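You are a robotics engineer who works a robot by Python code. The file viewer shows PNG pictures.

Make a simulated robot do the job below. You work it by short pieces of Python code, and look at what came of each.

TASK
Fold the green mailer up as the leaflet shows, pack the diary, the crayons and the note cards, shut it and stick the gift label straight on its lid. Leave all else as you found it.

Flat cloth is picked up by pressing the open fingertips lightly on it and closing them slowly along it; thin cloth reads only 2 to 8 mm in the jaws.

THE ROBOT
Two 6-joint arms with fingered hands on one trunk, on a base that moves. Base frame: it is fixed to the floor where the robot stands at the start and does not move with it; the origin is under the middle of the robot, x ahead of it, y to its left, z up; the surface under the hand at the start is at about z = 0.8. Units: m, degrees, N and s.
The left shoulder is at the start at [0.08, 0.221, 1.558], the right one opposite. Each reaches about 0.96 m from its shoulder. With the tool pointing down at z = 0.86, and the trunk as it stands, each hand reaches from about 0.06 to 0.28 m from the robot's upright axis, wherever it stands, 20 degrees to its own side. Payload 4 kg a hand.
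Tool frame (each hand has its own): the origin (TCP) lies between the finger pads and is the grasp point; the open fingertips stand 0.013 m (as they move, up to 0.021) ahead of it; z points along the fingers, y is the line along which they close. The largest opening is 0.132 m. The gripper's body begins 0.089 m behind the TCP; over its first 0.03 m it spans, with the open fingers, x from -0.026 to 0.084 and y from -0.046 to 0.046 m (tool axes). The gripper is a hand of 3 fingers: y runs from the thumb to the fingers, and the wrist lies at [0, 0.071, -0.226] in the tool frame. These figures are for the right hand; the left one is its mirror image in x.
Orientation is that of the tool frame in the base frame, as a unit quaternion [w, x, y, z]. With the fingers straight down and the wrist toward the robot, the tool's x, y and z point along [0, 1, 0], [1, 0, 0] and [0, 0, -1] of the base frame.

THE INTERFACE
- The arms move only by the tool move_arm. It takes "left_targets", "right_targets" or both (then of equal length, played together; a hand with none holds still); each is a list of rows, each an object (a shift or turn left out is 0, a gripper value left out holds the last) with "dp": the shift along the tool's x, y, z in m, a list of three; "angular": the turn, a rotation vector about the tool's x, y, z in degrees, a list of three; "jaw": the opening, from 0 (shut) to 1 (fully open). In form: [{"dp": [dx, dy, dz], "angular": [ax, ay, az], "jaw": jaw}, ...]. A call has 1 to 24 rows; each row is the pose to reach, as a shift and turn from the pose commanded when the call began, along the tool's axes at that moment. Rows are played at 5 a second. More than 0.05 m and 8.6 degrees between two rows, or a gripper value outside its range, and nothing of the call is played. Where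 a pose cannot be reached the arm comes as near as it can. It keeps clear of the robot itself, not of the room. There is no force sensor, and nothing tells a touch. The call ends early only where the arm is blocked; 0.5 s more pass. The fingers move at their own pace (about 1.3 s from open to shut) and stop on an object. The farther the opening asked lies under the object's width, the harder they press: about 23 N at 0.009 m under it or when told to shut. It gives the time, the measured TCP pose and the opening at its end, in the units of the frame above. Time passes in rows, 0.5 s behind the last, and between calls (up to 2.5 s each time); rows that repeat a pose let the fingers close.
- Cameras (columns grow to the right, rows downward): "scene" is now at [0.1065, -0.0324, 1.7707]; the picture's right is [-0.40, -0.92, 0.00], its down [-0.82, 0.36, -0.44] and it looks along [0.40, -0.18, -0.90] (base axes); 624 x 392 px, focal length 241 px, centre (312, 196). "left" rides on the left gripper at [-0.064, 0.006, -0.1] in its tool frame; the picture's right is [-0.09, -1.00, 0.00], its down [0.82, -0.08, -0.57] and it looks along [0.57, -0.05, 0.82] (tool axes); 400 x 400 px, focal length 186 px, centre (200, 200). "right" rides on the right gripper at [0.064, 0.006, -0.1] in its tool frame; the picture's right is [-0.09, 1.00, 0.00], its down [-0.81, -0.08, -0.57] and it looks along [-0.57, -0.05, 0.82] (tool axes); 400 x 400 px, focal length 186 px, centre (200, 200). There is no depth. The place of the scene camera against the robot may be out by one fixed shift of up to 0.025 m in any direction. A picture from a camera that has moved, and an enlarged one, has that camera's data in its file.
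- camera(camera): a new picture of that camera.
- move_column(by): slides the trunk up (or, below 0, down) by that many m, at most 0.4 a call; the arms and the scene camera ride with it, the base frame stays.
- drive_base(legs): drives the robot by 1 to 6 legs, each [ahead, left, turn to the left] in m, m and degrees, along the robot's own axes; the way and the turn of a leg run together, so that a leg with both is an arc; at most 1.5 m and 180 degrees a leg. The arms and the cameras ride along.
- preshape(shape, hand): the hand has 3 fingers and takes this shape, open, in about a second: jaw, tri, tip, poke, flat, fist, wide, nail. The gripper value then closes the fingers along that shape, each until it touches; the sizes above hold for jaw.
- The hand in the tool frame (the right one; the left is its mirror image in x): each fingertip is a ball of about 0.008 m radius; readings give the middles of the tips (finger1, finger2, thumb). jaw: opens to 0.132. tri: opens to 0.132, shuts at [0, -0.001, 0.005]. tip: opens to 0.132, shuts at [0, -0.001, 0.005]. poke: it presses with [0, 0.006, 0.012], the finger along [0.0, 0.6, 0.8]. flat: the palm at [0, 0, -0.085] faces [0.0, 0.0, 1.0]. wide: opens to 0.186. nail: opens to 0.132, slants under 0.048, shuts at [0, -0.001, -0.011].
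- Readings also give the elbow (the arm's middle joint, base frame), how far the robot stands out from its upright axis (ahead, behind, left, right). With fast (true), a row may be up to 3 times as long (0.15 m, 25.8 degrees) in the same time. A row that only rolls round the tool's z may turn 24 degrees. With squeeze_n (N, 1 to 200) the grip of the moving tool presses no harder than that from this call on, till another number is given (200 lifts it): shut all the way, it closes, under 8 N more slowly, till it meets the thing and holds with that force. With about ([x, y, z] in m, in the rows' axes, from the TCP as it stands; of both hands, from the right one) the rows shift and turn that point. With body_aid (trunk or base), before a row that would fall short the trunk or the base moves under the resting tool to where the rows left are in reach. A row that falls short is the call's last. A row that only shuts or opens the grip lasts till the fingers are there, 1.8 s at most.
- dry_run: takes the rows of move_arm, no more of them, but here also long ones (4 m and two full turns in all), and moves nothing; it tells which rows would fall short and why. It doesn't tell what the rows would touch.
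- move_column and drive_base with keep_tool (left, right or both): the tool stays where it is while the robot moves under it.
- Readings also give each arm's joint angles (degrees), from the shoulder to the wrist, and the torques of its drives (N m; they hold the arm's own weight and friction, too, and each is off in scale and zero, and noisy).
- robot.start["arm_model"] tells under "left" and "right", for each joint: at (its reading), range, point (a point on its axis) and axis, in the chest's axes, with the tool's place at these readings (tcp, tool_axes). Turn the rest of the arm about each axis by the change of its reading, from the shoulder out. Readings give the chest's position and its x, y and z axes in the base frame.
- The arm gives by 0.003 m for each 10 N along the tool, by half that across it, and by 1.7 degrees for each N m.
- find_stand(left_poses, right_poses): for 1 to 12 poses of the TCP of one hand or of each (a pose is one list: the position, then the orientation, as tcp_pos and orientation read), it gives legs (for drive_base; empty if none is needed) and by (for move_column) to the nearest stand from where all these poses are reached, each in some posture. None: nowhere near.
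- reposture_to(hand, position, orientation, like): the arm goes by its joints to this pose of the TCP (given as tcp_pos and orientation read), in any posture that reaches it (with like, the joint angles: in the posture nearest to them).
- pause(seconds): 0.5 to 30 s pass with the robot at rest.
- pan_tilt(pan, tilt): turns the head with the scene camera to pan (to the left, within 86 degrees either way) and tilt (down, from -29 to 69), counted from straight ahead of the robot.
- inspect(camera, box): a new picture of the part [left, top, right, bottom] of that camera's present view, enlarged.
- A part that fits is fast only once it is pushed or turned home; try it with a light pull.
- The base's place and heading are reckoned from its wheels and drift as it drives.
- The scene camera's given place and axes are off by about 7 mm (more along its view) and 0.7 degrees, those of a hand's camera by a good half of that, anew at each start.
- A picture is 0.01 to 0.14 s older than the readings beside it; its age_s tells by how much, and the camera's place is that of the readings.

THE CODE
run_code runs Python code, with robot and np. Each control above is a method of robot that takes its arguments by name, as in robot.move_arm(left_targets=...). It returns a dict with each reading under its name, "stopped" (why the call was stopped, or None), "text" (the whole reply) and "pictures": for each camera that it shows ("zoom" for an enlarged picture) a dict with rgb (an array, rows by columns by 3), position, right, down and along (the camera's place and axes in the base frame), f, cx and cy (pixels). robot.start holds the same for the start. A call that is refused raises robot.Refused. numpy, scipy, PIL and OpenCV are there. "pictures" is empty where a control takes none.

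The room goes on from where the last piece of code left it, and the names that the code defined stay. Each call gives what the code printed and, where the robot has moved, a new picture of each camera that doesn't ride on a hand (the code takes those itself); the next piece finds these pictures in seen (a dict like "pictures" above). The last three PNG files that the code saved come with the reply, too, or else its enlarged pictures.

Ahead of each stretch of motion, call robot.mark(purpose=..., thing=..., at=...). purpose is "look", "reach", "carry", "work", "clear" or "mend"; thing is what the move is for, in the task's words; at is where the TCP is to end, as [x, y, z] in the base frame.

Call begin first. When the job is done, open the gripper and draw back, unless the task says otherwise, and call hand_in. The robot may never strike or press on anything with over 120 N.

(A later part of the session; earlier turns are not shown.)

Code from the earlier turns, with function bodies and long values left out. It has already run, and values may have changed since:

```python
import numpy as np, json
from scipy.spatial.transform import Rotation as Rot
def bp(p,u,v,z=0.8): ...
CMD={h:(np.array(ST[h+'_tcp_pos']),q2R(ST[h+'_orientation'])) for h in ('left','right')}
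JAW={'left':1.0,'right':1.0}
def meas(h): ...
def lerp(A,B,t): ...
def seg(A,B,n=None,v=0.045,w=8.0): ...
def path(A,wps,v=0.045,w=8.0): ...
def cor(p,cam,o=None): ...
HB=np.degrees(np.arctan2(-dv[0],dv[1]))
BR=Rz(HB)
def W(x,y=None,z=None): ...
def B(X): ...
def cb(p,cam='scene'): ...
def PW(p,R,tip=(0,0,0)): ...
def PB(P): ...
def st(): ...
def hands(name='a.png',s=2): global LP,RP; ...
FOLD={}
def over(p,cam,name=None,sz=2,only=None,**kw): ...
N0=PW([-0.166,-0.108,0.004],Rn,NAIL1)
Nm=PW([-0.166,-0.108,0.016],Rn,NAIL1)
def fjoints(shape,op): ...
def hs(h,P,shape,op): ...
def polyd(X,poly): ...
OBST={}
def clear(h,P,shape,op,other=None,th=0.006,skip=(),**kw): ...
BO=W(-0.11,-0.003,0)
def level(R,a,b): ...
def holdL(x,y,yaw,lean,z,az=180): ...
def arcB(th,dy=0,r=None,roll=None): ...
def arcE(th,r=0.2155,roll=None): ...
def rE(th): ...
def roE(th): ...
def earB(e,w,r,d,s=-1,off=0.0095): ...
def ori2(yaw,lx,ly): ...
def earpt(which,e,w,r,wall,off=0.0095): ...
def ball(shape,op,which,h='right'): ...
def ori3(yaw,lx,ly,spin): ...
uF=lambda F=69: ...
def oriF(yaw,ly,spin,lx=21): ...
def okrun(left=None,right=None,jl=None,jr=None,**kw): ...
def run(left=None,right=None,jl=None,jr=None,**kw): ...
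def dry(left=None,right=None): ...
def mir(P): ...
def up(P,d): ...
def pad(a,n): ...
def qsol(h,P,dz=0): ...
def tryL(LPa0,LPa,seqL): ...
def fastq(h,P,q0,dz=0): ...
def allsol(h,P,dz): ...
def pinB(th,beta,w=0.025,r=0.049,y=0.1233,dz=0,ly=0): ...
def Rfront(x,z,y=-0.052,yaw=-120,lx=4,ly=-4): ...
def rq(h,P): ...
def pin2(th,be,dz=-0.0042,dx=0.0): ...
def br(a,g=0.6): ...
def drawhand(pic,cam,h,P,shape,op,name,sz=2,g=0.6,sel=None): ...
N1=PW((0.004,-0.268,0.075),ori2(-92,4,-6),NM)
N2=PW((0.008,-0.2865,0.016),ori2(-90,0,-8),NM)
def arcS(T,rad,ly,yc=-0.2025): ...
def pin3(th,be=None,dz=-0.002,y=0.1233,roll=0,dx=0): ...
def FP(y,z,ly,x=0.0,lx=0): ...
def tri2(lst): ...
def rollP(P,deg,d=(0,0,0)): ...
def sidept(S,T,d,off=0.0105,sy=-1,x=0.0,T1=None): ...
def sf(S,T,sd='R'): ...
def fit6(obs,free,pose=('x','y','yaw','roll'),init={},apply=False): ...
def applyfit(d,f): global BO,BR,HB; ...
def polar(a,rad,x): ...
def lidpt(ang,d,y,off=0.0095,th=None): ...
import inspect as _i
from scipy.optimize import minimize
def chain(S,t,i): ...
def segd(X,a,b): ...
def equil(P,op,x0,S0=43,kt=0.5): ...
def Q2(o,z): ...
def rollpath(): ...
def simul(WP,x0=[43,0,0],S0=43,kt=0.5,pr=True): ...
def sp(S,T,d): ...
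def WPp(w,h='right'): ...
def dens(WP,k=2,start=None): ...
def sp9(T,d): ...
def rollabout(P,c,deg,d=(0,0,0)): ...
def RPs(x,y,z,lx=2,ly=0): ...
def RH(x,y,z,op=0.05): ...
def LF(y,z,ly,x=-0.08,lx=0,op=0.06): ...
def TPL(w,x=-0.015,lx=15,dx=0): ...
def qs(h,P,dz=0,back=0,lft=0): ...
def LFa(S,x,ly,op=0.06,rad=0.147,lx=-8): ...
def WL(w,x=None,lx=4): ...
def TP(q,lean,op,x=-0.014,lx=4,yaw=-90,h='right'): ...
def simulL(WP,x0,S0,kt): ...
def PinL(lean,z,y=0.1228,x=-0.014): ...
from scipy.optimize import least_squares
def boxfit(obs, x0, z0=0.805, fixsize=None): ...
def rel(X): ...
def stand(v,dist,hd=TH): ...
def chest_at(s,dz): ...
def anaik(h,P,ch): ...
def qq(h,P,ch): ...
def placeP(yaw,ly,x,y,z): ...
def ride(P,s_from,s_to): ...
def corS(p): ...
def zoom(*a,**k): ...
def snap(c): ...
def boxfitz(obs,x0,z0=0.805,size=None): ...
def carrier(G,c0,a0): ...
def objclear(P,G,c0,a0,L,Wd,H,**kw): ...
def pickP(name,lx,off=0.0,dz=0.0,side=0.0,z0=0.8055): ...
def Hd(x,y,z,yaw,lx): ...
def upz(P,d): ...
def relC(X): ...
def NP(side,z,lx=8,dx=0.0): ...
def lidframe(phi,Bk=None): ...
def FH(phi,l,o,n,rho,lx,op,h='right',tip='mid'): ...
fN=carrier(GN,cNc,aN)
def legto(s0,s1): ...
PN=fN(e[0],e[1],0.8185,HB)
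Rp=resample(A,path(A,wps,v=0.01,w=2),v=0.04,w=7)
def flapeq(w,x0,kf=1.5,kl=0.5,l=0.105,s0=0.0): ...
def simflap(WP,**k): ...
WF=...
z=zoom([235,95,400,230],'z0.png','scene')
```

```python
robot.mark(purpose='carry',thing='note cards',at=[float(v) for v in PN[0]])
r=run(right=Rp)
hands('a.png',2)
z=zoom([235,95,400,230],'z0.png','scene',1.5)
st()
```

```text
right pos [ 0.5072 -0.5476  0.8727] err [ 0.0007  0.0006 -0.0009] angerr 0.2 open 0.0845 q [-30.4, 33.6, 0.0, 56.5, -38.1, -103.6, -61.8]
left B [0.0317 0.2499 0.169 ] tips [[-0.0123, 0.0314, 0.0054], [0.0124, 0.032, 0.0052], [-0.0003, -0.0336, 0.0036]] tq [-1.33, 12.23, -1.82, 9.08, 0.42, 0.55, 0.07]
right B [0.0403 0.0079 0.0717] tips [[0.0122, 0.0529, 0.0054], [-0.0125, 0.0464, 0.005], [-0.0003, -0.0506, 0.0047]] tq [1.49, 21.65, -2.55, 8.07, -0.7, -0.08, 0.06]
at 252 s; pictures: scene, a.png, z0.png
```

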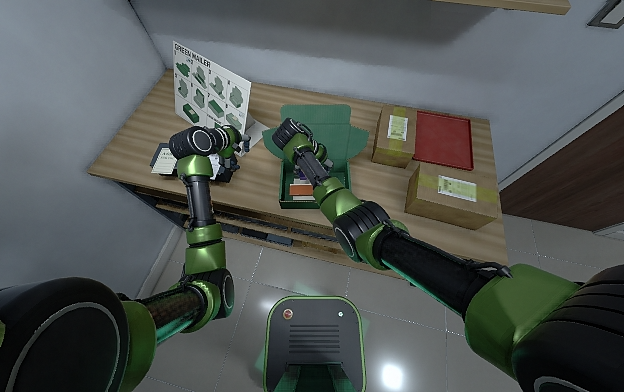

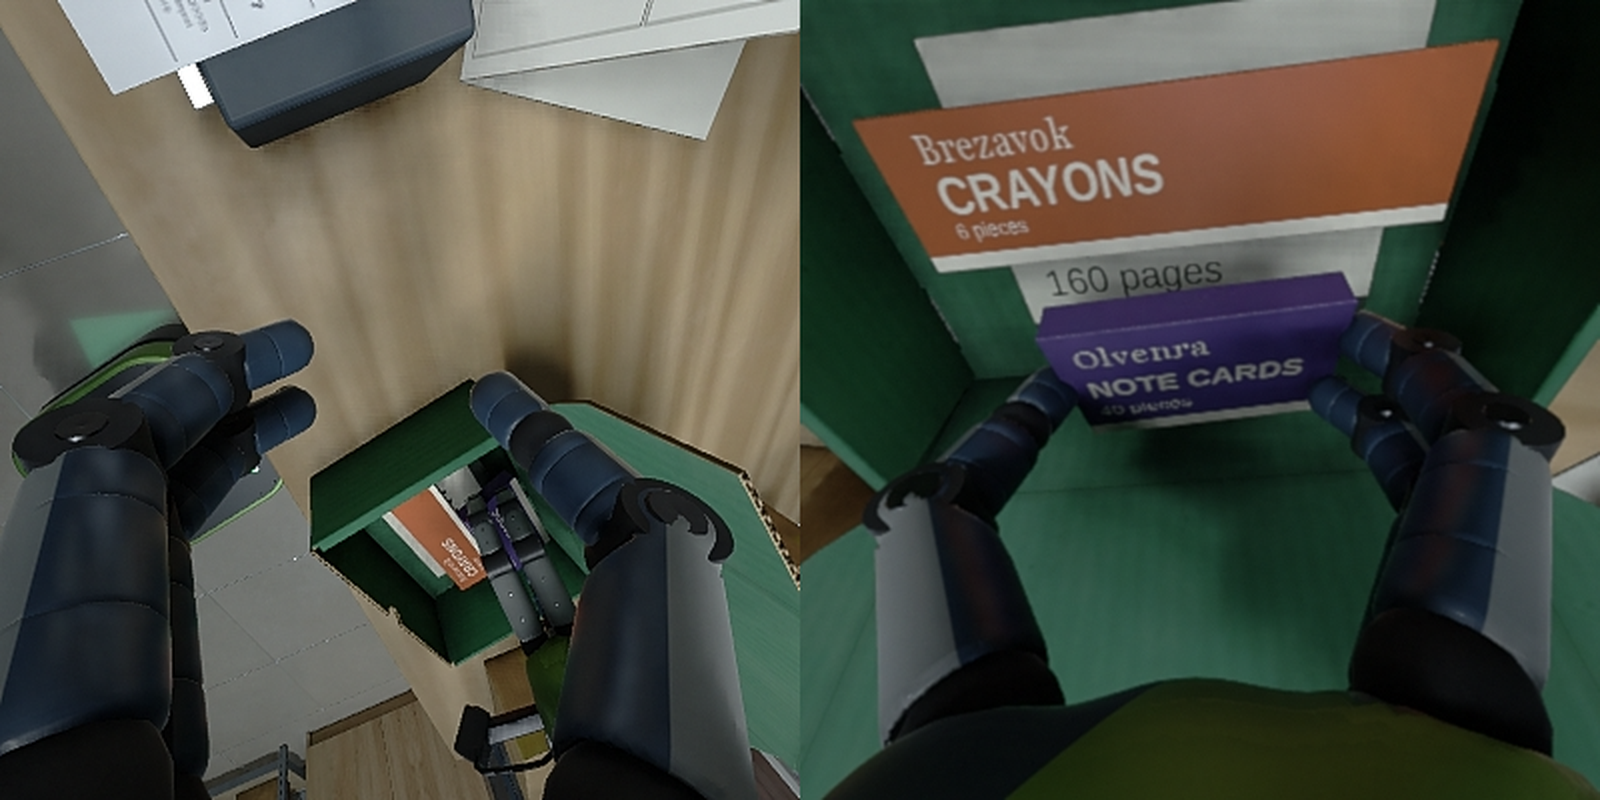

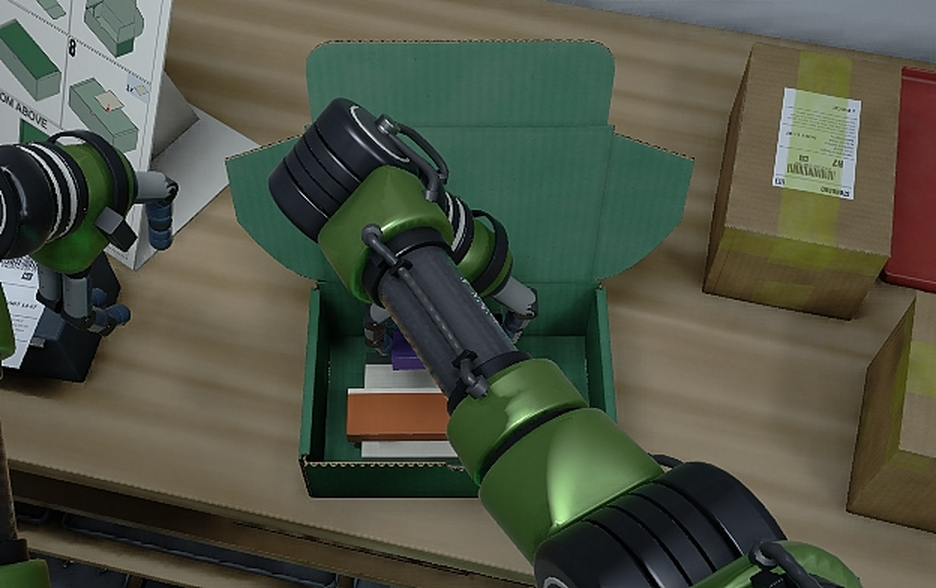

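```python
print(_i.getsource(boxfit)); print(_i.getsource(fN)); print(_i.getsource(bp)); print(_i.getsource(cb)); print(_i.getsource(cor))
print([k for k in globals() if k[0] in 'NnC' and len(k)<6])
zr=zoom([100,110,300,240],'zr.png','right',2)
print(zr['rgb'].shape)
```

```text
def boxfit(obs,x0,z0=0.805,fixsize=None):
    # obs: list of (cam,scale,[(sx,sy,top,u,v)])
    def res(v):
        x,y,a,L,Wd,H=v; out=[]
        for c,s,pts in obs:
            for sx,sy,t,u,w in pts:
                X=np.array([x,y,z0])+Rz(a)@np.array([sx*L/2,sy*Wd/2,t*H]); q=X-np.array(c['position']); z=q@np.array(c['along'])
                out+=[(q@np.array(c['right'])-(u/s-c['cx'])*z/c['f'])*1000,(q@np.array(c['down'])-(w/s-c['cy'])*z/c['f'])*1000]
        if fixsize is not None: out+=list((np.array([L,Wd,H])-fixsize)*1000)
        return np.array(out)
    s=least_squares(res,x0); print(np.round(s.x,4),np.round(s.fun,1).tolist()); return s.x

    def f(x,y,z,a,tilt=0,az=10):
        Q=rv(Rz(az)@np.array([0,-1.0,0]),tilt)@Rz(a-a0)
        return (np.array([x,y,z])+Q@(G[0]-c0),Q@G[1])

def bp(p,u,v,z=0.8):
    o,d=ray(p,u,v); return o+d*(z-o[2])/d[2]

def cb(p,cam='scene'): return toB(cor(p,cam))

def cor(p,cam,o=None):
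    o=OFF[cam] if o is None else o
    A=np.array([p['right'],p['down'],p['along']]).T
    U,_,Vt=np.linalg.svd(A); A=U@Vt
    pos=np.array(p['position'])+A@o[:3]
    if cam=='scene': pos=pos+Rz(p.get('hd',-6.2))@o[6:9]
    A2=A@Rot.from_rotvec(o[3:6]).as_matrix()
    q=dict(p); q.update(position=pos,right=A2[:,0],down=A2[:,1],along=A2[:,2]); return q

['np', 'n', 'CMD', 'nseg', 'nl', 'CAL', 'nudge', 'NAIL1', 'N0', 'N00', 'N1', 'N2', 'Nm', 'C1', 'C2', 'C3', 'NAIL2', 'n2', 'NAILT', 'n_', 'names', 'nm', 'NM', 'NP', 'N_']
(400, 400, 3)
at 252 s; pictures: zr.png
```

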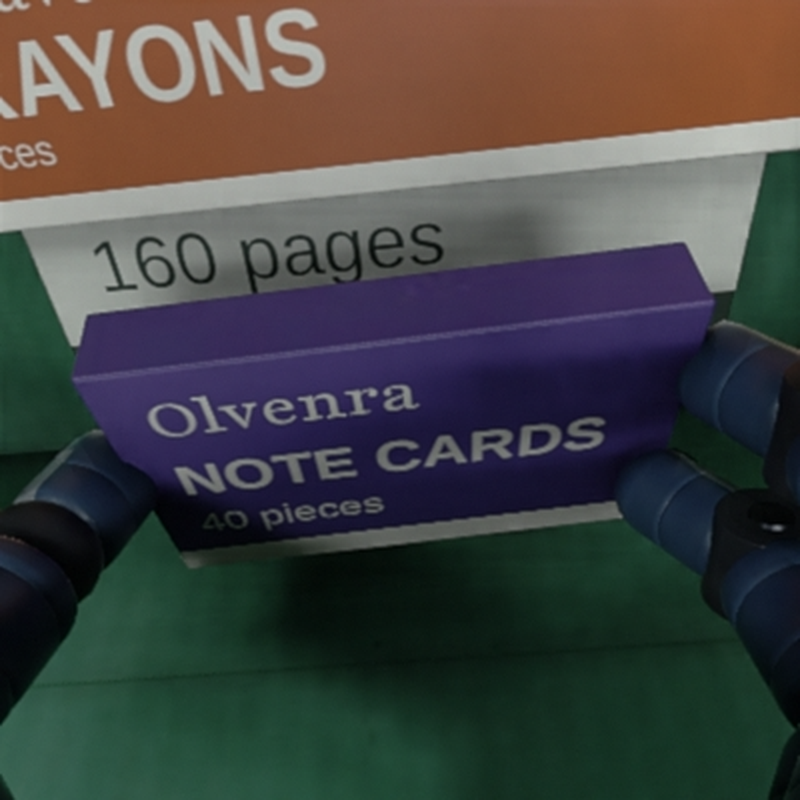

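```python
print(N0,N1,N2,Nm)
c=cb(zr,'right')
pts=[(-1,-1,1,75,379),(-1,1,1,714,299),(-1,-1,0,88,315),(-1,1,0,684,242),(1,-1,1,188,568)]
def cardfit(c,pts,s=2,L=0.0955,Wd=None,H=None):
    def res(v):
        R=Rot.from_rotvec(v[3:6]).as_matrix(); out=[]
        for sx,sy,t,u,w in pts:
            X=v[:3]+R@np.array([sx*v[6]/2,sy*L/2,t*v[7]]); q=X-np.array(c['position']); z=q@np.array(c['along'])
            out+=[(q@np.array(c['right'])-(u/s-c['cx'])*z/c['f'])*1000,(q@np.array(c['down'])-(w/s-c['cy'])*z/c['f'])*1000]
        if Wd: out.append((v[6]-Wd)*1000)
        if H: out.append((v[7]-H)*1000)
        return np.array(out)
    s_=least_squares(res,[0.04,0.008,0.055,0,0.3,0,0.06,0.016]); print(np.round(s_.x,4),np.degrees(s_.x[3:6]),np.round(s_.fun,1)); return s_.x
v=cardfit(c,pts)
```

```text
(array([ 0.3862, -0.6223,  0.8086]), array([[ 0.3984, -0.9083,  0.1276],
       [-0.9172, -0.3946,  0.0555],
       [-0.    , -0.1392, -0.9903]])) (array([ 0.4411, -0.7937,  0.8772]), array([[ 0.9967, -0.0405,  0.0707],
       [-0.0477, -0.9935,  0.1036],
       [ 0.0661, -0.1066, -0.9921]])) (array([ 0.4442, -0.8123,  0.8189]), array([[ 0.9999, -0.0129,  0.0018],
       [-0.013 , -0.9902,  0.1392],
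       [ 0.    , -0.1392, -0.9903]])) (array([ 0.3862, -0.6223,  0.8206]), array([[ 0.3984, -0.9083,  0.1276],
       [-0.9172, -0.3946,  0.0555],
       [-0.    , -0.1392, -0.9903]]))
[ 0.0388  0.0083  0.0507 -0.0687  0.2267 -0.0054  0.056   0.014 ] [-3.9374 12.9906 -0.3079] [ 0.  -0.1  0.1  0.  -0.   0.1 -0.1 -0.   0.  -0. ]
at 252 s; pictures: none, as the robot has not moved
```

```python
Gb=PB(meas('right')); Rc=Rot.from_rotvec(v[3:6]).as_matrix(); cc=v[:3].copy()
def cardpose(x,y,z,fr=1.0):
    Q=Rot.from_rotvec(-fr*v[3:6]).as_matrix()
    return (W(np.array([x,y,z])+Q@(Gb[0]-cc)),BR@Q@Gb[1])
Pe=cardpose(0.041,0.008,0.0175)
Rq=[cardpose(0.040,0.008,0.040,0.55),cardpose(0.041,0.008,0.028,0.95),cardpose(0.041,0.008,0.021,1),Pe]
for P in Rq: print(np.round(PB(P)[0],4),clear('right',P,'jaw',0.0888,th=0.015),clear('right',P,'jaw',0.11,th=0.015),qs('right',P))
print(okrun(right=Rq))
for nm_ in ['f1','f2','th']:
    print(nm_,B(Pe[0]+Pe[1]@ball('jaw',0.0888,nm_)))
```

```text
[0.039  0.0068 0.061 ] [] [] [28, 63, -99, -58]
[0.0381 0.0062 0.0488] [] [] [25, 66, -95, -54]
[0.0378 0.0061 0.0417] [] [] [24, 65, -93, -53]
[0.0378 0.0061 0.0382] [] [] [24, 64, -93, -52]
True
f1 [0.0273 0.0588 0.0334]
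f2 [0.0498 0.0586 0.0417]
th [ 0.0405 -0.0457  0.0296]
at 252 s; pictures: scene
```

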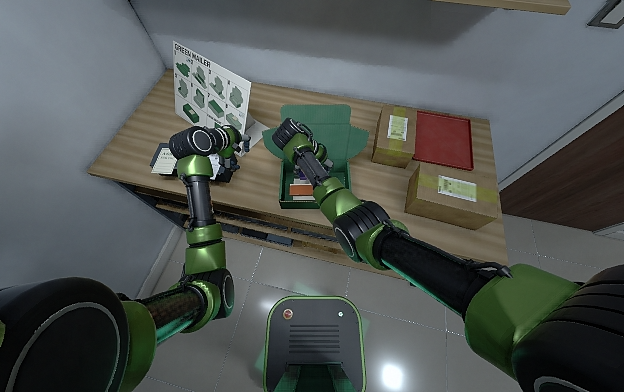

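```python
robot.mark(purpose='carry',thing='note cards',at=[float(t) for t in Pe[0]])
r=run(right=path(CMD['right'],Rq))
hands('a.png',2); st()
zr=zoom([100,110,300,240],'zr.png','right',2)
```

```text
right pos [ 0.5043 -0.5501  0.8397] err [-0.0005 -0.0006  0.0005] angerr 0.4 open 0.0853 q [-31.7, 23.6, 0.0, 65.8, -40.2, -93.2, -52.2]
left B [0.0318 0.25   0.169 ] tips [[-0.0123, 0.0314, 0.0054], [0.0124, 0.032, 0.0052], [-0.0003, -0.0336, 0.0036]] tq [-0.81, 11.8, -1.89, 8.3, 0.37, 0.51, 0.12]
right B [0.0373 0.0056 0.0387] tips [[0.0122, 0.0529, 0.0054], [-0.0125, 0.0464, 0.005], [0.0003, -0.0509, 0.0045]] tq [0.62, 16.52, -2.4, 7.46, -0.46, -0.28, -0.03]
at 253 s; pictures: scene, a.png, zr.png
```

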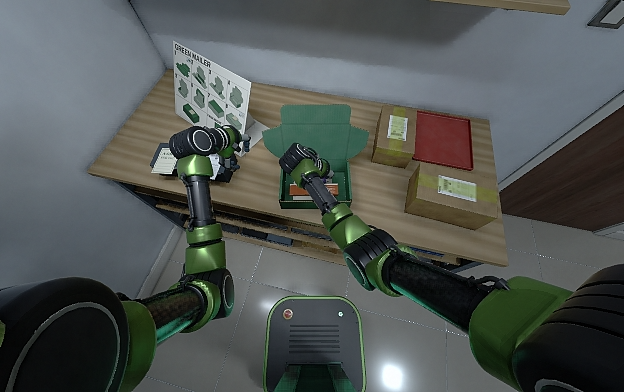

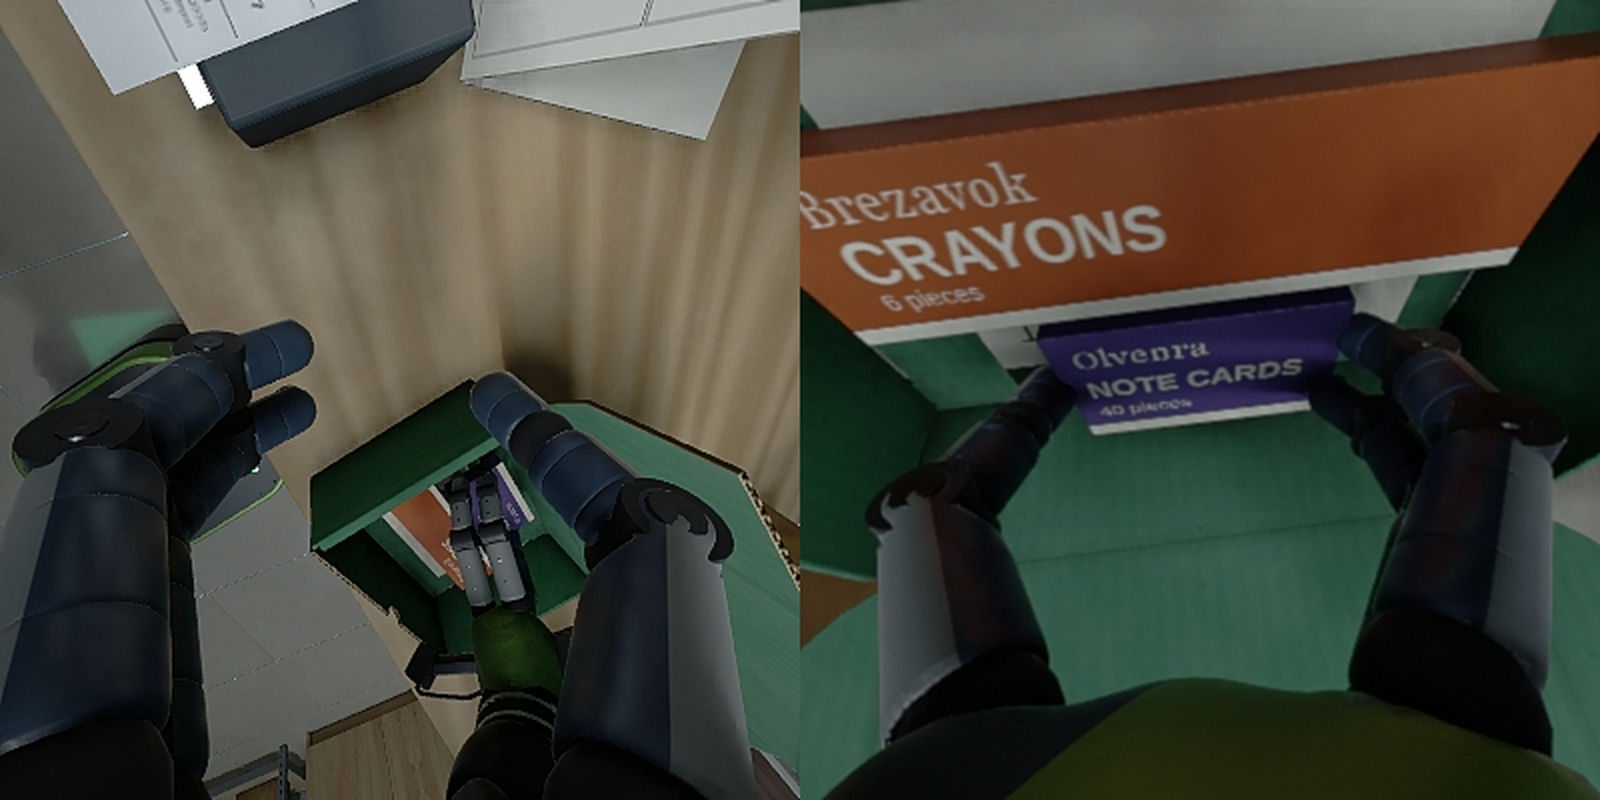

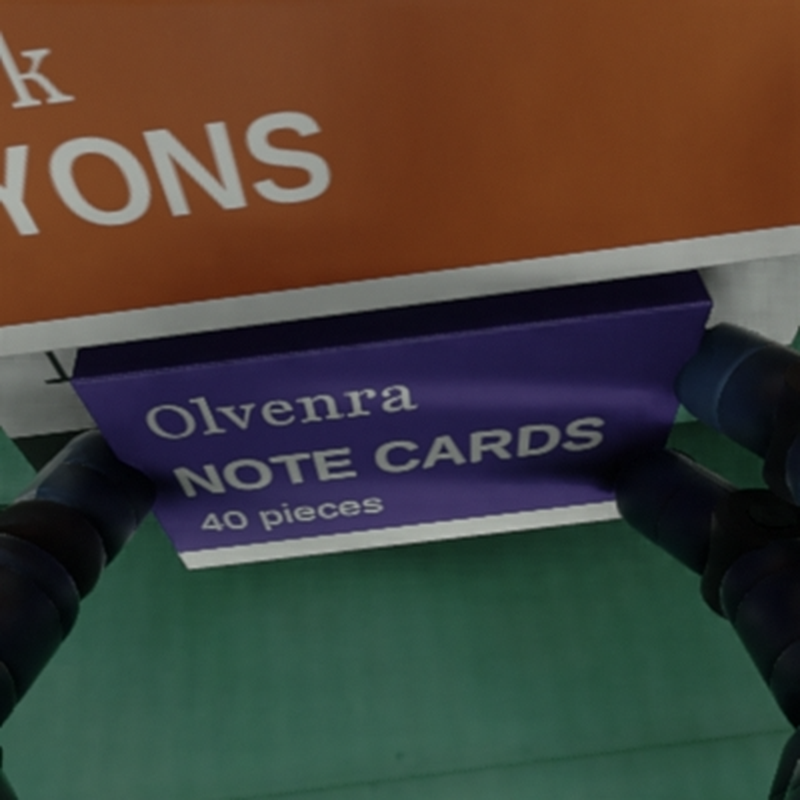

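```python
P0=CMD['right']
P1=upz(P0,0.035)
P2=PW([0.012,-0.004,0.125],ori2(80,25,0))
for P in [P1,P2]: print(clear('right',P,'jaw',0.11,th=0.02),qs('right',P))
robot.mark(purpose='clear',thing='note cards',at=[float(t) for t in P2[0]])
rr=[P0]+path(P0,[P1,P2])
r=run(right=rr,jr=[0.112/0.132]*len(rr))
hands('a.png',2); st()
z=zoom([235,95,400,230],'z0.png','scene',1.5)
```

```text
[] [24, 71, -97, -56]
[] [21, 83, -110, -51]
right pos [ 0.4787 -0.564   0.9271] err [-0.0011 -0.0025  0.0011] angerr 0.4 open 0.1114 q [-34.0, 19.6, 0.0, 85.2, -43.9, -110.4, -50.8]
left B [0.0322 0.25   0.1687] tips [[-0.0123, 0.0314, 0.0054], [0.0124, 0.032, 0.0052], [-0.0003, -0.0336, 0.0036]] tq [-0.16, 12.12, -1.37, 8.43, 0.3, 0.59, -0.01]
right B [ 0.0107 -0.0064  0.1261] tips [[0.0122, 0.0633, 0.0048], [-0.0118, 0.0637, 0.0053], [-0.0002, -0.0636, 0.0043]] tq [0.63, 17.02, -2.76, 8.33, -0.95, -0.07, 0.1]
at 256 s; pictures: scene, a.png, z0.png
```

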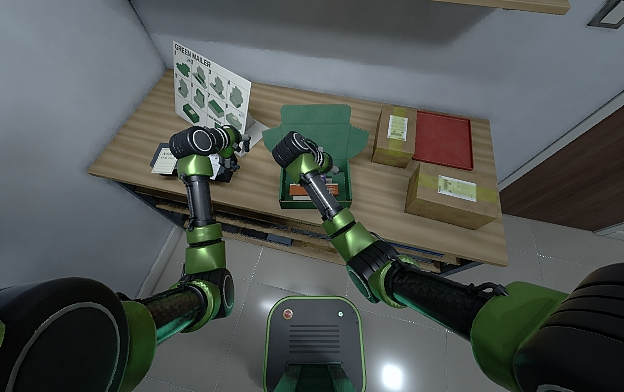

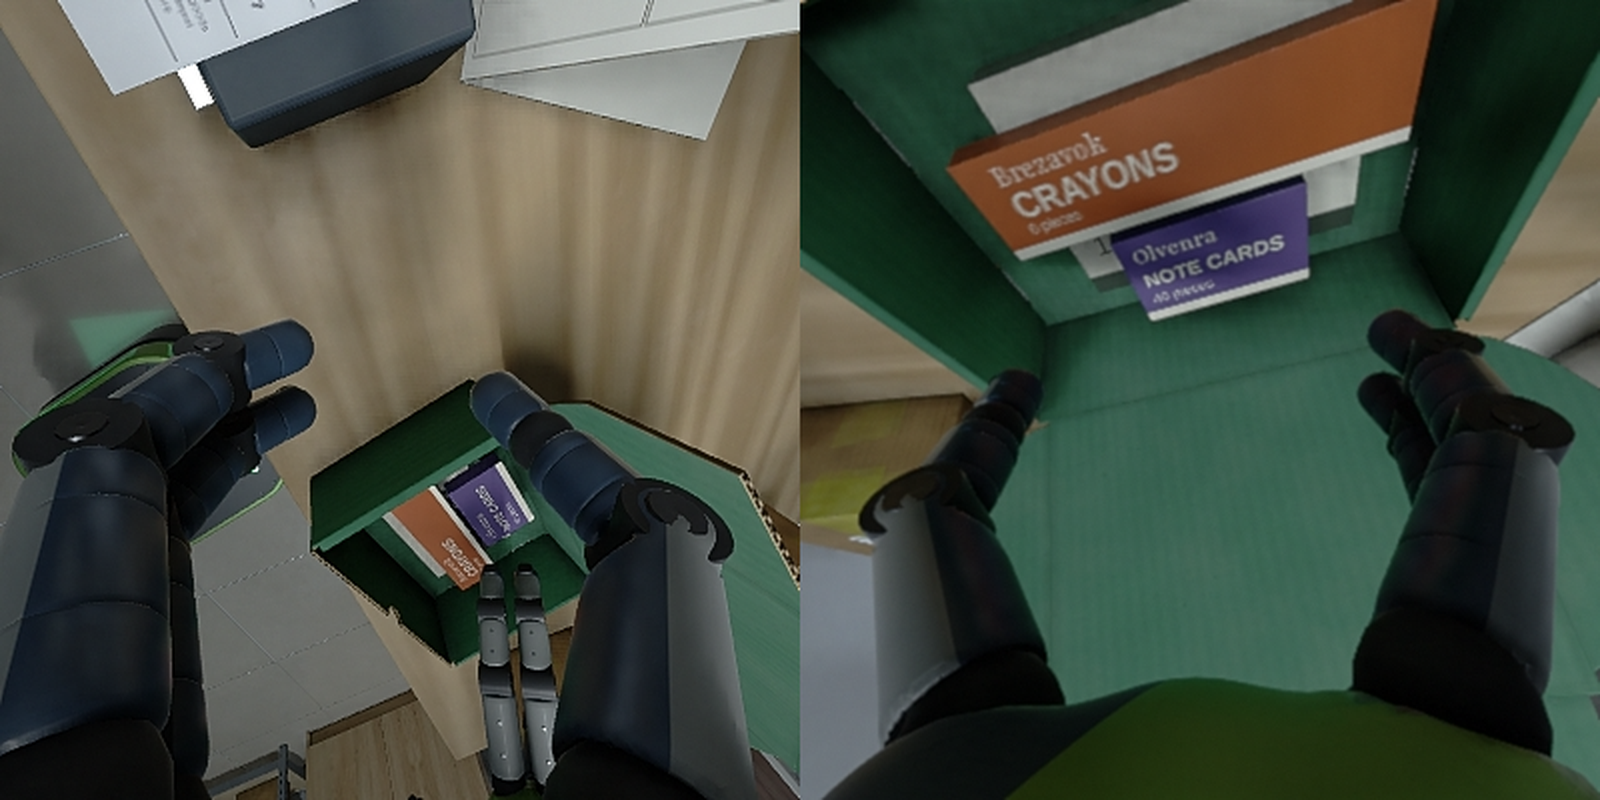

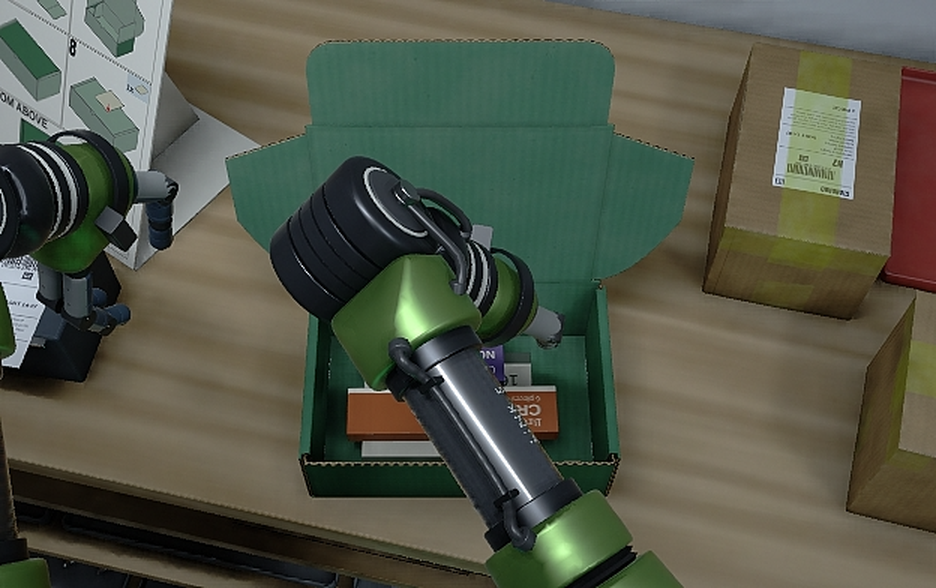

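```python
import os
z=zoom([165,35,265,145],'z0.png','scene',2.5)
print(z['rgb'].shape)
```

```text
(392, 624, 3)
at 256 s; pictures: z0.png
```

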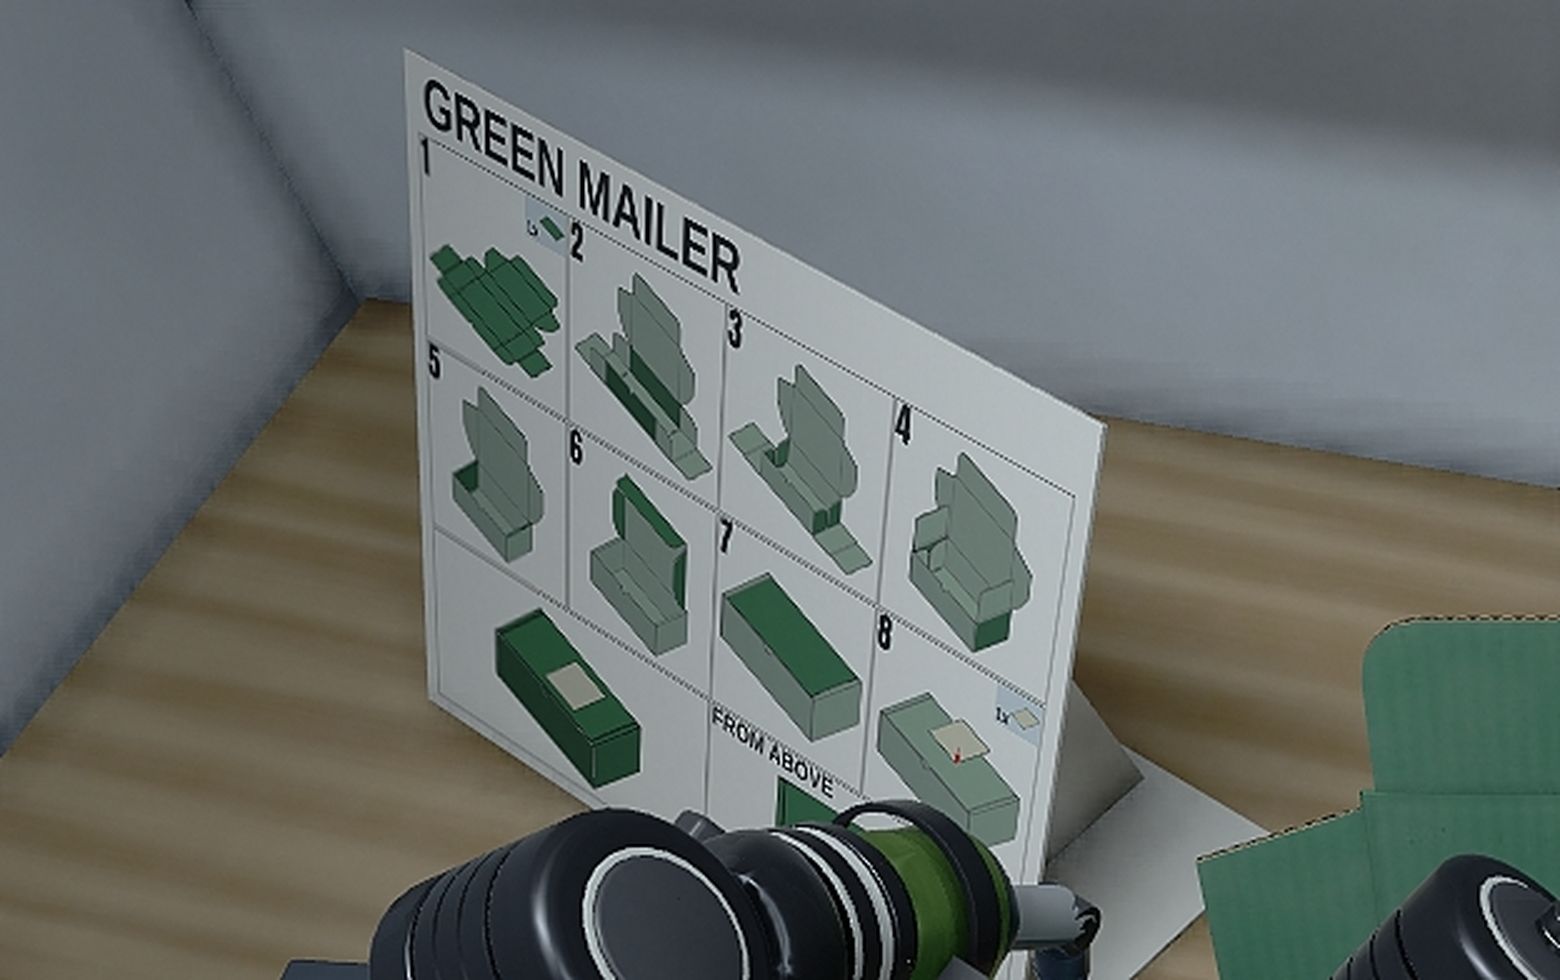

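```python
for op in (0.003,0.02,0.04,0.06,0.08,0.1): print(op,np.round(fjoints('jaw',op),4).tolist())
simflap(WF[:8])
print({k:np.round(B(np.array(v_[0])),3).tolist() for k,v_ in OBST.items()})
```

```text
0.003 [[0.0408, -0.0443], [0.0262, -0.0151], [0.0095, 0.005]]
0.02 [[0.0454, -0.0462], [0.0333, -0.0159], [0.018, 0.005]]
0.04 [[0.0509, -0.0483], [0.0415, -0.0167], [0.028, 0.005]]
0.06 [[0.0534, -0.0497], [0.0481, -0.018], [0.038, 0.005]]
0.08 [[0.0547, -0.0506], [0.0539, -0.0194], [0.048, 0.005]]
0.1 [[0.056, -0.0515], [0.0597, -0.0208], [0.058, 0.005]]
[0.02, 0.04, 30.0, 0.06] [0. 0.] []
[0.0, 0.024, 30.0, 0.06] [0. 0.] ['flap:f1dist@66(1.1)']
[-0.022, 0.009, 30.0, 0.06] [-0.3  7.5] ['lid:thtip@93(-0.0)', 'flap:f1mid@66(-0.0)']
[-0.026, 0.009, 22.0, 0.06] [-0.3 20.6] ['lid:thtip@89(-0.0)', 'flap:f1mid@66(-0.0)']
[-0.029, 0.009, 14.0, 0.06] [-0.3 32. ] ['lid:thtip@86(-0.0)', 'flap:f1mid@66(-0.0)']
[-0.032, 0.009, 6.0, 0.06] [-1.9 42.5] ['lid:thtip@83(3.1)', 'flap:f1mid@66(-0.0)']
[-0.036, 0.009, -2.0, 0.06] [-0.5 53.3] ['lid:thtip@79(0.5)', 'flap:f1mid@66(-0.0)']
[-0.038, 0.01, -8.0, 0.055] [ 0.1 63.8] ['lid:thtip@77(-0.0)', 'flap:f1mid@66(-0.0)']
{'carton1': [[0.131, -0.231, 0.096], [0.097, -0.367, 0.096], [0.321, -0.425, 0.096], [0.356, -0.288, 0.096], [0.131, -0.231, 0.096]], 'carton2': [[-0.095, -0.328, 0.115], [-0.174, -0.565, 0.115], [-0.034, -0.612, 0.115], [0.045, -0.374, 0.115], [-0.095, -0.328, 0.115]], 'disp': [[0.143, 0.322, 0.072], [0.182, 0.441, 0.072], [0.04, 0.488, 0.072], [0.0, 0.37, 0.072], [0.143, 0.322, 0.072]], 'leaflet': [[0.164, 0.311, 0.0], [0.275, 0.21, 0.282], [0.548, 0.539, 0.282], [0.437, 0.64, 0.0], [0.164, 0.311, 0.0]]}
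at 256 s; pictures: none, as the robot has not moved
```

```python
def TH(phi,o,n,rho,op,tip='th',y=0.0):
    H,u,nn=lidframe(phi); p=H+(0.16+o)*u+n*nn+np.array([0,y,0])
    return PW(p,ori2(0,180-phi-rho,0),ball('jaw',op,tip))
def lidpolys(phi,beta,psi,Bk=None):
    H,u,nn=lidframe(phi,Bk); ey=np.array([0,1.,0]); b=np.radians(beta); p=np.radians(psi)
    lid=np.array([H+l*u+y*ey for l,y in [(0,-.1145),(.16,-.1145),(.16,.1145),(0,.1145),(0,-.1145)]])
    dv=-ey*np.cos(b)+nn*np.sin(b)
    fl=np.array([H+l*u-0.1145*ey+d*dv for l,d in [(0.002,0),(0.007,0.0175),(0.021,0.0355),(0.043,0.0515),(0.069,0.0665),(0.131,0.0665),(0.153,0),(0.002,0)]])
    tv=u*np.cos(p)+nn*np.sin(p)
    tk=np.array([H+0.16*u+s*tv+y*ey for s,y in [(0,-.11),(.05,-.11),(.064,-.104),(.07,-.09),(.07,.09),(.064,.104),(.05,.11),(0,.11),(0,-.11)]])
    return {'lid':lid,'flap':fl,'tuck':tk}
def eq3(P,op,x0,rest,k=(0.5,1.5,1.0),fix=None):
    X,r,N=hs('right',P,'jaw',op); N=np.array(N)
    def E(v):
        e=sum(k[i]*(v[i]-rest[i])**2 for i in range(3))
        for pl in lidpolys(*v).values(): e+=np.sum(np.maximum(0,r+0.0013-polyd(X,pl))**2)*2e9
        return e
    free=[i for i in range(3) if not(fix and i in fix)]
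    def full(w):
        v=np.array(x0,float); v[free]=w; return v
    w0=np.array(x0,float)[free]
    s=minimize(lambda w:E(full(w)),w0,method='Nelder-Mead',options=dict(initial_simplex=w0+np.vstack([np.zeros(len(free)),np.eye(len(free))*0.3]),xatol=0.05,fatol=0.2))
    v=full(s.x); con=[]; H,u,nn=lidframe(v[0])
    for nm,pl in lidpolys(*v).items():
        dd=polyd(X,pl)-r-0.0013
        for pre in ('th','f1','f2','pa','ca','bl'):
            kk=np.array([q.startswith(pre) for q in N]); i=np.where(kk)[0][dd[kk].argmin()]
            if dd[i]<0.004: con.append('%s:%s(l%.0f n%.0f|%.1f)'%(nm,N[i],(X[i]-H)@u*1000,(X[i]-H)@nn*1000,dd[i]*1000))
    return v,con
def sim3(Ps,ops,x0,rest,sub=7,**k):
    for i,(P,op) in enumerate(zip(Ps,ops)):
        if i:
            for t in np.linspace(0,1,sub+1)[1:-1]: x0,_=eq3(lerp(Ps[i-1],P,t),ops[i-1]+(op-ops[i-1])*t,x0,rest,**k)
        x0,con=eq3(P,op,x0,rest,**k); print(i,np.round(x0,1),con)
    return x0
PH0=180-FOLD['Bk']-FOLD['lid']; print(PH0)
WT=[[0.026,0.040,30,0.06],[0.004,0.024,30,0.06],[-0.018,0.0093,30,0.06],[-0.023,.0093,22,.06],[-0.027,.0093,14,.06],[-0.031,.0093,6,.06],[-0.035,.0093,-2,.06],[-0.041,.0093,-10,.06],[-0.050,.0093,-17,.06],[-0.062,.0093,-21,.06],[-0.073,.0093,-22,.06]]
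import time; t0=time.time()
Ps=[TH(PH0,*w) for w in WT]
x=sim3(Ps,[w[3] for w in WT],[PH0,0,-2],[PH0,0,-2],fix=[1]); print(time.time()-t0)
print([qs('right',P) for P in Ps])
```

```text
100.38274143599908
0 [100.4   0.   -2. ] []
1 [100.2   0.   -2. ] ['tuck:f1dist(l236 n-10|0.0)', 'tuck:f2dist(l236 n-10|0.0)']
2 [100.6   0.    6.7] ['lid:thtip(l142 n10|-0.0)', 'tuck:f1mid(l242 n4|-0.0)', 'tuck:f2mid(l242 n4|-0.0)']
3 [100.6   0.   20.4] ['lid:thtip(l137 n10|-0.0)', 'tuck:f1mid(l237 n17|-0.0)', 'tuck:f2mid(l237 n17|-0.0)']
4 [100.8   0.   32.8] ['lid:thtip(l133 n10|0.5)', 'tuck:f1prox(l235 n42|-0.0)', 'tuck:f2prox(l235 n42|-0.0)']
5 [100.6   0.   44.1] ['lid:thtip(l129 n10|-0.0)', 'tuck:f1mid(l223 n45|-0.0)', 'tuck:f2mid(l223 n45|-0.0)']
6 [100.6   0.   55.3] ['lid:thtip(l125 n10|-0.0)', 'tuck:f1mid(l213 n57|-0.0)', 'tuck:f2mid(l213 n57|-0.0)']
7 [101.   0.  67.] ['lid:thtip(l119 n11|0.8)', 'tuck:f1mid(l199 n70|-0.0)', 'tuck:f2mid(l199 n70|-0.0)']
8 [100.6   0.   80.7] ['lid:thtip(l110 n10|-0.0)', 'tuck:f1mid(l184 n68|-0.0)', 'tuck:f2mid(l184 n68|-0.0)']
9 [100.7   0.   93.8] ['lid:thtip(l98 n10|-0.0)', 'tuck:f1mid(l168 n73|-0.0)', 'tuck:f2mid(l168 n73|-0.0)']
10 [104.6   0.  108. ] ['tuck:f1tip(l154 n49|-0.0)', 'tuck:f2tip(l154 n49|-0.0)']
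19.108835697174072
[None, [30, 92, -114, 22], [30, 88, -109, 22], [25, 93, -102, 23], [20, 97, -93, 24], [15, 99, -83, 26], [11, 99, -73, 29], [7, 97, -61, 34], [5, 93, -51, 42], [4, 90, -45, 48], [4, 87, -43, 52]]
at 256 s; pictures: none, as the robot has not moved
```

```python
CC=np.array([0,0.038,-0.034])
def rho_for(nE,op=0.06):
    t=ball('jaw',op,'th'); dy=CC[1]-t[1]; dz=t[2]-CC[2]; L=np.hypot(dy,dz); a=np.degrees(np.arctan2(dz,dy))
    return a-np.degrees(np.arcsin((nE-0.0098)/L))
def TE(phi,psi,lx=None,off=(0,0,0),Bk=None,y=0.0):
    H,u,nn=lidframe(phi,Bk); p=np.radians(psi); E=H+(0.16+0.07*np.cos(p))*u+0.07*np.sin(p)*nn+np.array([0,y,0])
    if lx is None: lx=180-phi-rho_for(0.07*np.sin(p))
    return PW(E,ori2(0,lx,0),CC-np.array(off))
Tin0=TE(PH0,-2,58,(0,0.006,-0.05)); Tin1=TE(PH0,-2,58,(0,0.003,0))
TS=[TE(91,0,Bk=85)]+[TE(91,p,Bk=85) for p in (10,20,30,40,50,60,70,80,90)]
H_,u_,n_=lidframe(91,85)
last=TS[-1]
TS+=[(last[0]+BR@(-u_*d),last[1]) for d in (0.010,0.018)]
Ps=[Tin0,Tin1]+TS; ops=[0.085,0.085]+[0.06]*len(TS)
x=sim3(Ps,ops,[PH0,0,-2],[PH0,0,-2],fix=[1],sub=5)
print([qs('right',P) for P in Ps]); print([np.round(PB(P)[0],3).tolist() for P in Ps])
```

```text
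0 [100.4   0.   -2. ] []
1 [107.5   0.   -1. ] ['lid:thtip(l136 n10|0.0)', 'tuck:f1dist(l237 n-8|0.2)', 'tuck:f2dist(l237 n-8|0.2)']
2 [90.7  0.  -0.5] ['lid:thtip(l145 n10|0.4)', 'tuck:f1mid(l237 n-11|-0.0)', 'tuck:f2mid(l237 n-11|-0.0)']
3 [90.5  0.   8.9] ['lid:thtip(l144 n10|-0.0)', 'tuck:f1mid(l237 n1|-0.0)', 'tuck:f2mid(l237 n1|-0.0)']
4 [90.5  0.  18.9] ['lid:thtip(l142 n10|-0.0)', 'tuck:f1mid(l236 n14|-0.0)', 'tuck:f2mid(l236 n14|-0.0)']
5 [90.5  0.  28.9] ['lid:thtip(l139 n10|-0.0)', 'tuck:f1mid(l232 n27|0.0)', 'tuck:f2mid(l232 n27|0.0)']
6 [90.5  0.  38.9] ['lid:thtip(l136 n10|-0.0)', 'tuck:f1mid(l226 n38|-0.0)', 'tuck:f2mid(l226 n38|-0.0)']
7 [90.5  0.  48.9] ['lid:thtip(l132 n10|-0.0)', 'tuck:f1mid(l218 n48|-0.0)', 'tuck:f2mid(l218 n48|-0.0)']
8 [90.4  0.  58.9] ['lid:thtip(l127 n10|-0.0)', 'tuck:f1mid(l208 n56|-0.0)', 'tuck:f2mid(l208 n56|-0.0)']
9 [90.4  0.  68.9] ['lid:thtip(l120 n10|-0.0)', 'tuck:f1mid(l198 n62|-0.0)', 'tuck:f2mid(l198 n62|-0.0)']
10 [90.3  0.  78.8] ['lid:thtip(l111 n10|-0.0)', 'tuck:f1mid(l186 n66|-0.0)', 'tuck:f2mid(l186 n66|-0.0)']
11 [90.3  0.  88.9] ['lid:thtip(l100 n10|-0.0)', 'tuck:f1mid(l174 n67|-0.0)', 'tuck:f2mid(l174 n67|-0.0)']
12 [ 92.9   0.  103.3] ['tuck:f1tip(l161 n39|-0.0)', 'tuck:f2tip(l161 n39|-0.0)']
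13 [100.9   0.  112.5] ['tuck:f1tip(l146 n60|-0.0)', 'tuck:f2tip(l146 n60|-0.0)']
[[24, 100, -108, 22], [28, 89, -100, 22], [24, 98, -107, 23], [19, 101, -99, 24], [14, 104, -89, 26], [10, 104, -79, 28], [6, 103, -70, 32], [4, 101, -61, 37], [2, 98, -53, 43], [1, 95, -47, 49], [1, 91, -43, 56], [1, 89, -40, 60], [1, 87, -39, 62], [2, 85, -39, 64]]
[[0.103, -0.0, 0.283], [0.143, -0.0, 0.254], [0.098, -0.0, 0.256], [0.093, 0.0, 0.256], [0.088, -0.0, 0.256], [0.083, -0.0, 0.254], [0.078, 0.0, 0.251], [0.074, 0.0, 0.246], [0.07, 0.0, 0.24], [0.067, -0.0, 0.232], [0.065, -0.0, 0.222], [0.064, -0.0, 0.211], [0.064, 0.0, 0.201], [0.064, -0.0, 0.193]]
at 256 s; pictures: none, as the robot has not moved
```

```python
def TEc(phi,psi,lx,C,Bk=None):
    H,u,nn=lidframe(phi,Bk); p=np.radians(psi); E=H+(0.16+0.07*np.cos(p))*u+0.07*np.sin(p)*nn
    return PW(E,ori2(0,lx,0),C)
Tin1=TEc(PH0,-2,57,(0,0.040,-0.024)); Tin0=TEc(PH0,-2,58,(0,0.034,0.025))
A1=PW([0.005,-0.003,0.185],ori2(50,48,0)); A2=PW([0.045,0,0.262],ori2(14,60,0))
app=path(CMD['right'],[A1,A2,Tin0],v=0.04,w=8.4)+seg(Tin0,Tin1,2)
for P in app: print(np.round(PB(P)[0],3),qs('right',P),clear('right',P,'jaw',0.10,th=0.012))
x=sim3([Tin0,Tin1,lerp(Tin1,TS[0],0.33),lerp(Tin1,TS[0],0.66),TS[0]],[0.1,0.1,0.087,0.073,0.06],[PH0,0,-2],[PH0,0,-2],fix=[1],sub=4)
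print(okrun(right=app))
```

```text
[ 0.011 -0.004  0.137] [19, 88, -111, -44] []
[ 0.009 -0.004  0.149] [17, 92, -112, -38] []
[ 0.008 -0.003  0.161] [16, 95, -112, -31] []
[ 0.006 -0.003  0.173] [14, 98, -112, -23] []
[ 0.005 -0.003  0.185] [13, 100, -112, -16] []
[ 0.013 -0.002  0.2  ] [14, 102, -112, -10] []
[ 0.021 -0.002  0.216] [14, 104, -112, -4] []
[ 0.029 -0.001  0.231] [15, 105, -112, 1] []
[ 0.037 -0.001  0.247] [15, 107, -111, 8] []
[0.045 0.    0.262] [16, 108, -109, 14] []
[0.069 0.    0.274] [20, 105, -110, 18] []
[0.094 0.    0.286] [24, 102, -109, 23] []
[ 0.113 -0.     0.271] [25, 97, -106, 22] []
[ 0.131 -0.     0.255] [27, 91, -103, 22] ['lid-thtip -0', 'lid-thdist 8', 'tuck-f1mid 9', 'tuck-f2mid 9', 'tuck-f1dist 11']
0 [100.4   0.   -2. ] []
1 [101.   0.  -2.] ['lid:thtip(l128 n10|0.0)']
2 [99.1  0.  -1.8] ['tuck:f1mid(l241 n-7|0.0)', 'tuck:f2mid(l241 n-7|0.0)']
3 [94.2  0.  -1. ] ['lid:thtip(l139 n11|0.9)', 'tuck:f1mid(l241 n-8|-0.0)', 'tuck:f2mid(l241 n-8|-0.0)']
4 [90.7  0.  -0.5] ['lid:thtip(l145 n10|0.4)', 'tuck:f1mid(l237 n-11|-0.0)', 'tuck:f2mid(l237 n-11|-0.0)']
True
at 256 s; pictures: scene
```

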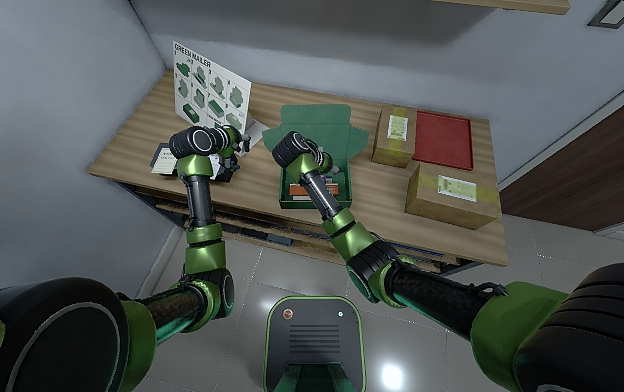

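```python
robot.mark(purpose='reach',thing='tuck flap of the mailer lid',at=[float(t) for t in Tin1[0]])
r=run(right=app,jr=0.10/0.132)
hands('a.png',2); st()
z=zoom([235,75,400,230],'z0.png','scene',1.5)
```

```text
right pos [ 0.5981 -0.5485  1.0562] err [-0.0006  0.0003 -0.0002] angerr 0.2 open 0.1002 q [-25.0, 26.6, 0.0, 92.3, -7.5, -103.3, 22.4]
left B [0.032  0.2499 0.1688] tips [[-0.0123, 0.0314, 0.0054], [0.0124, 0.032, 0.0052], [-0.0003, -0.0336, 0.0036]] tq [0.13, 10.74, -1.4, 8.75, 0.43, 0.48, 0.05]
right B [0.1309 0.0004 0.2552] tips [[0.0126, 0.0575, 0.0051], [-0.0123, 0.0581, 0.0054], [-0.0003, -0.0592, 0.0042]] tq [1.2, 18.7, -2.9, 9.02, -0.42, 0.46, 0.06]
at 259 s; pictures: scene, a.png, z0.png
```

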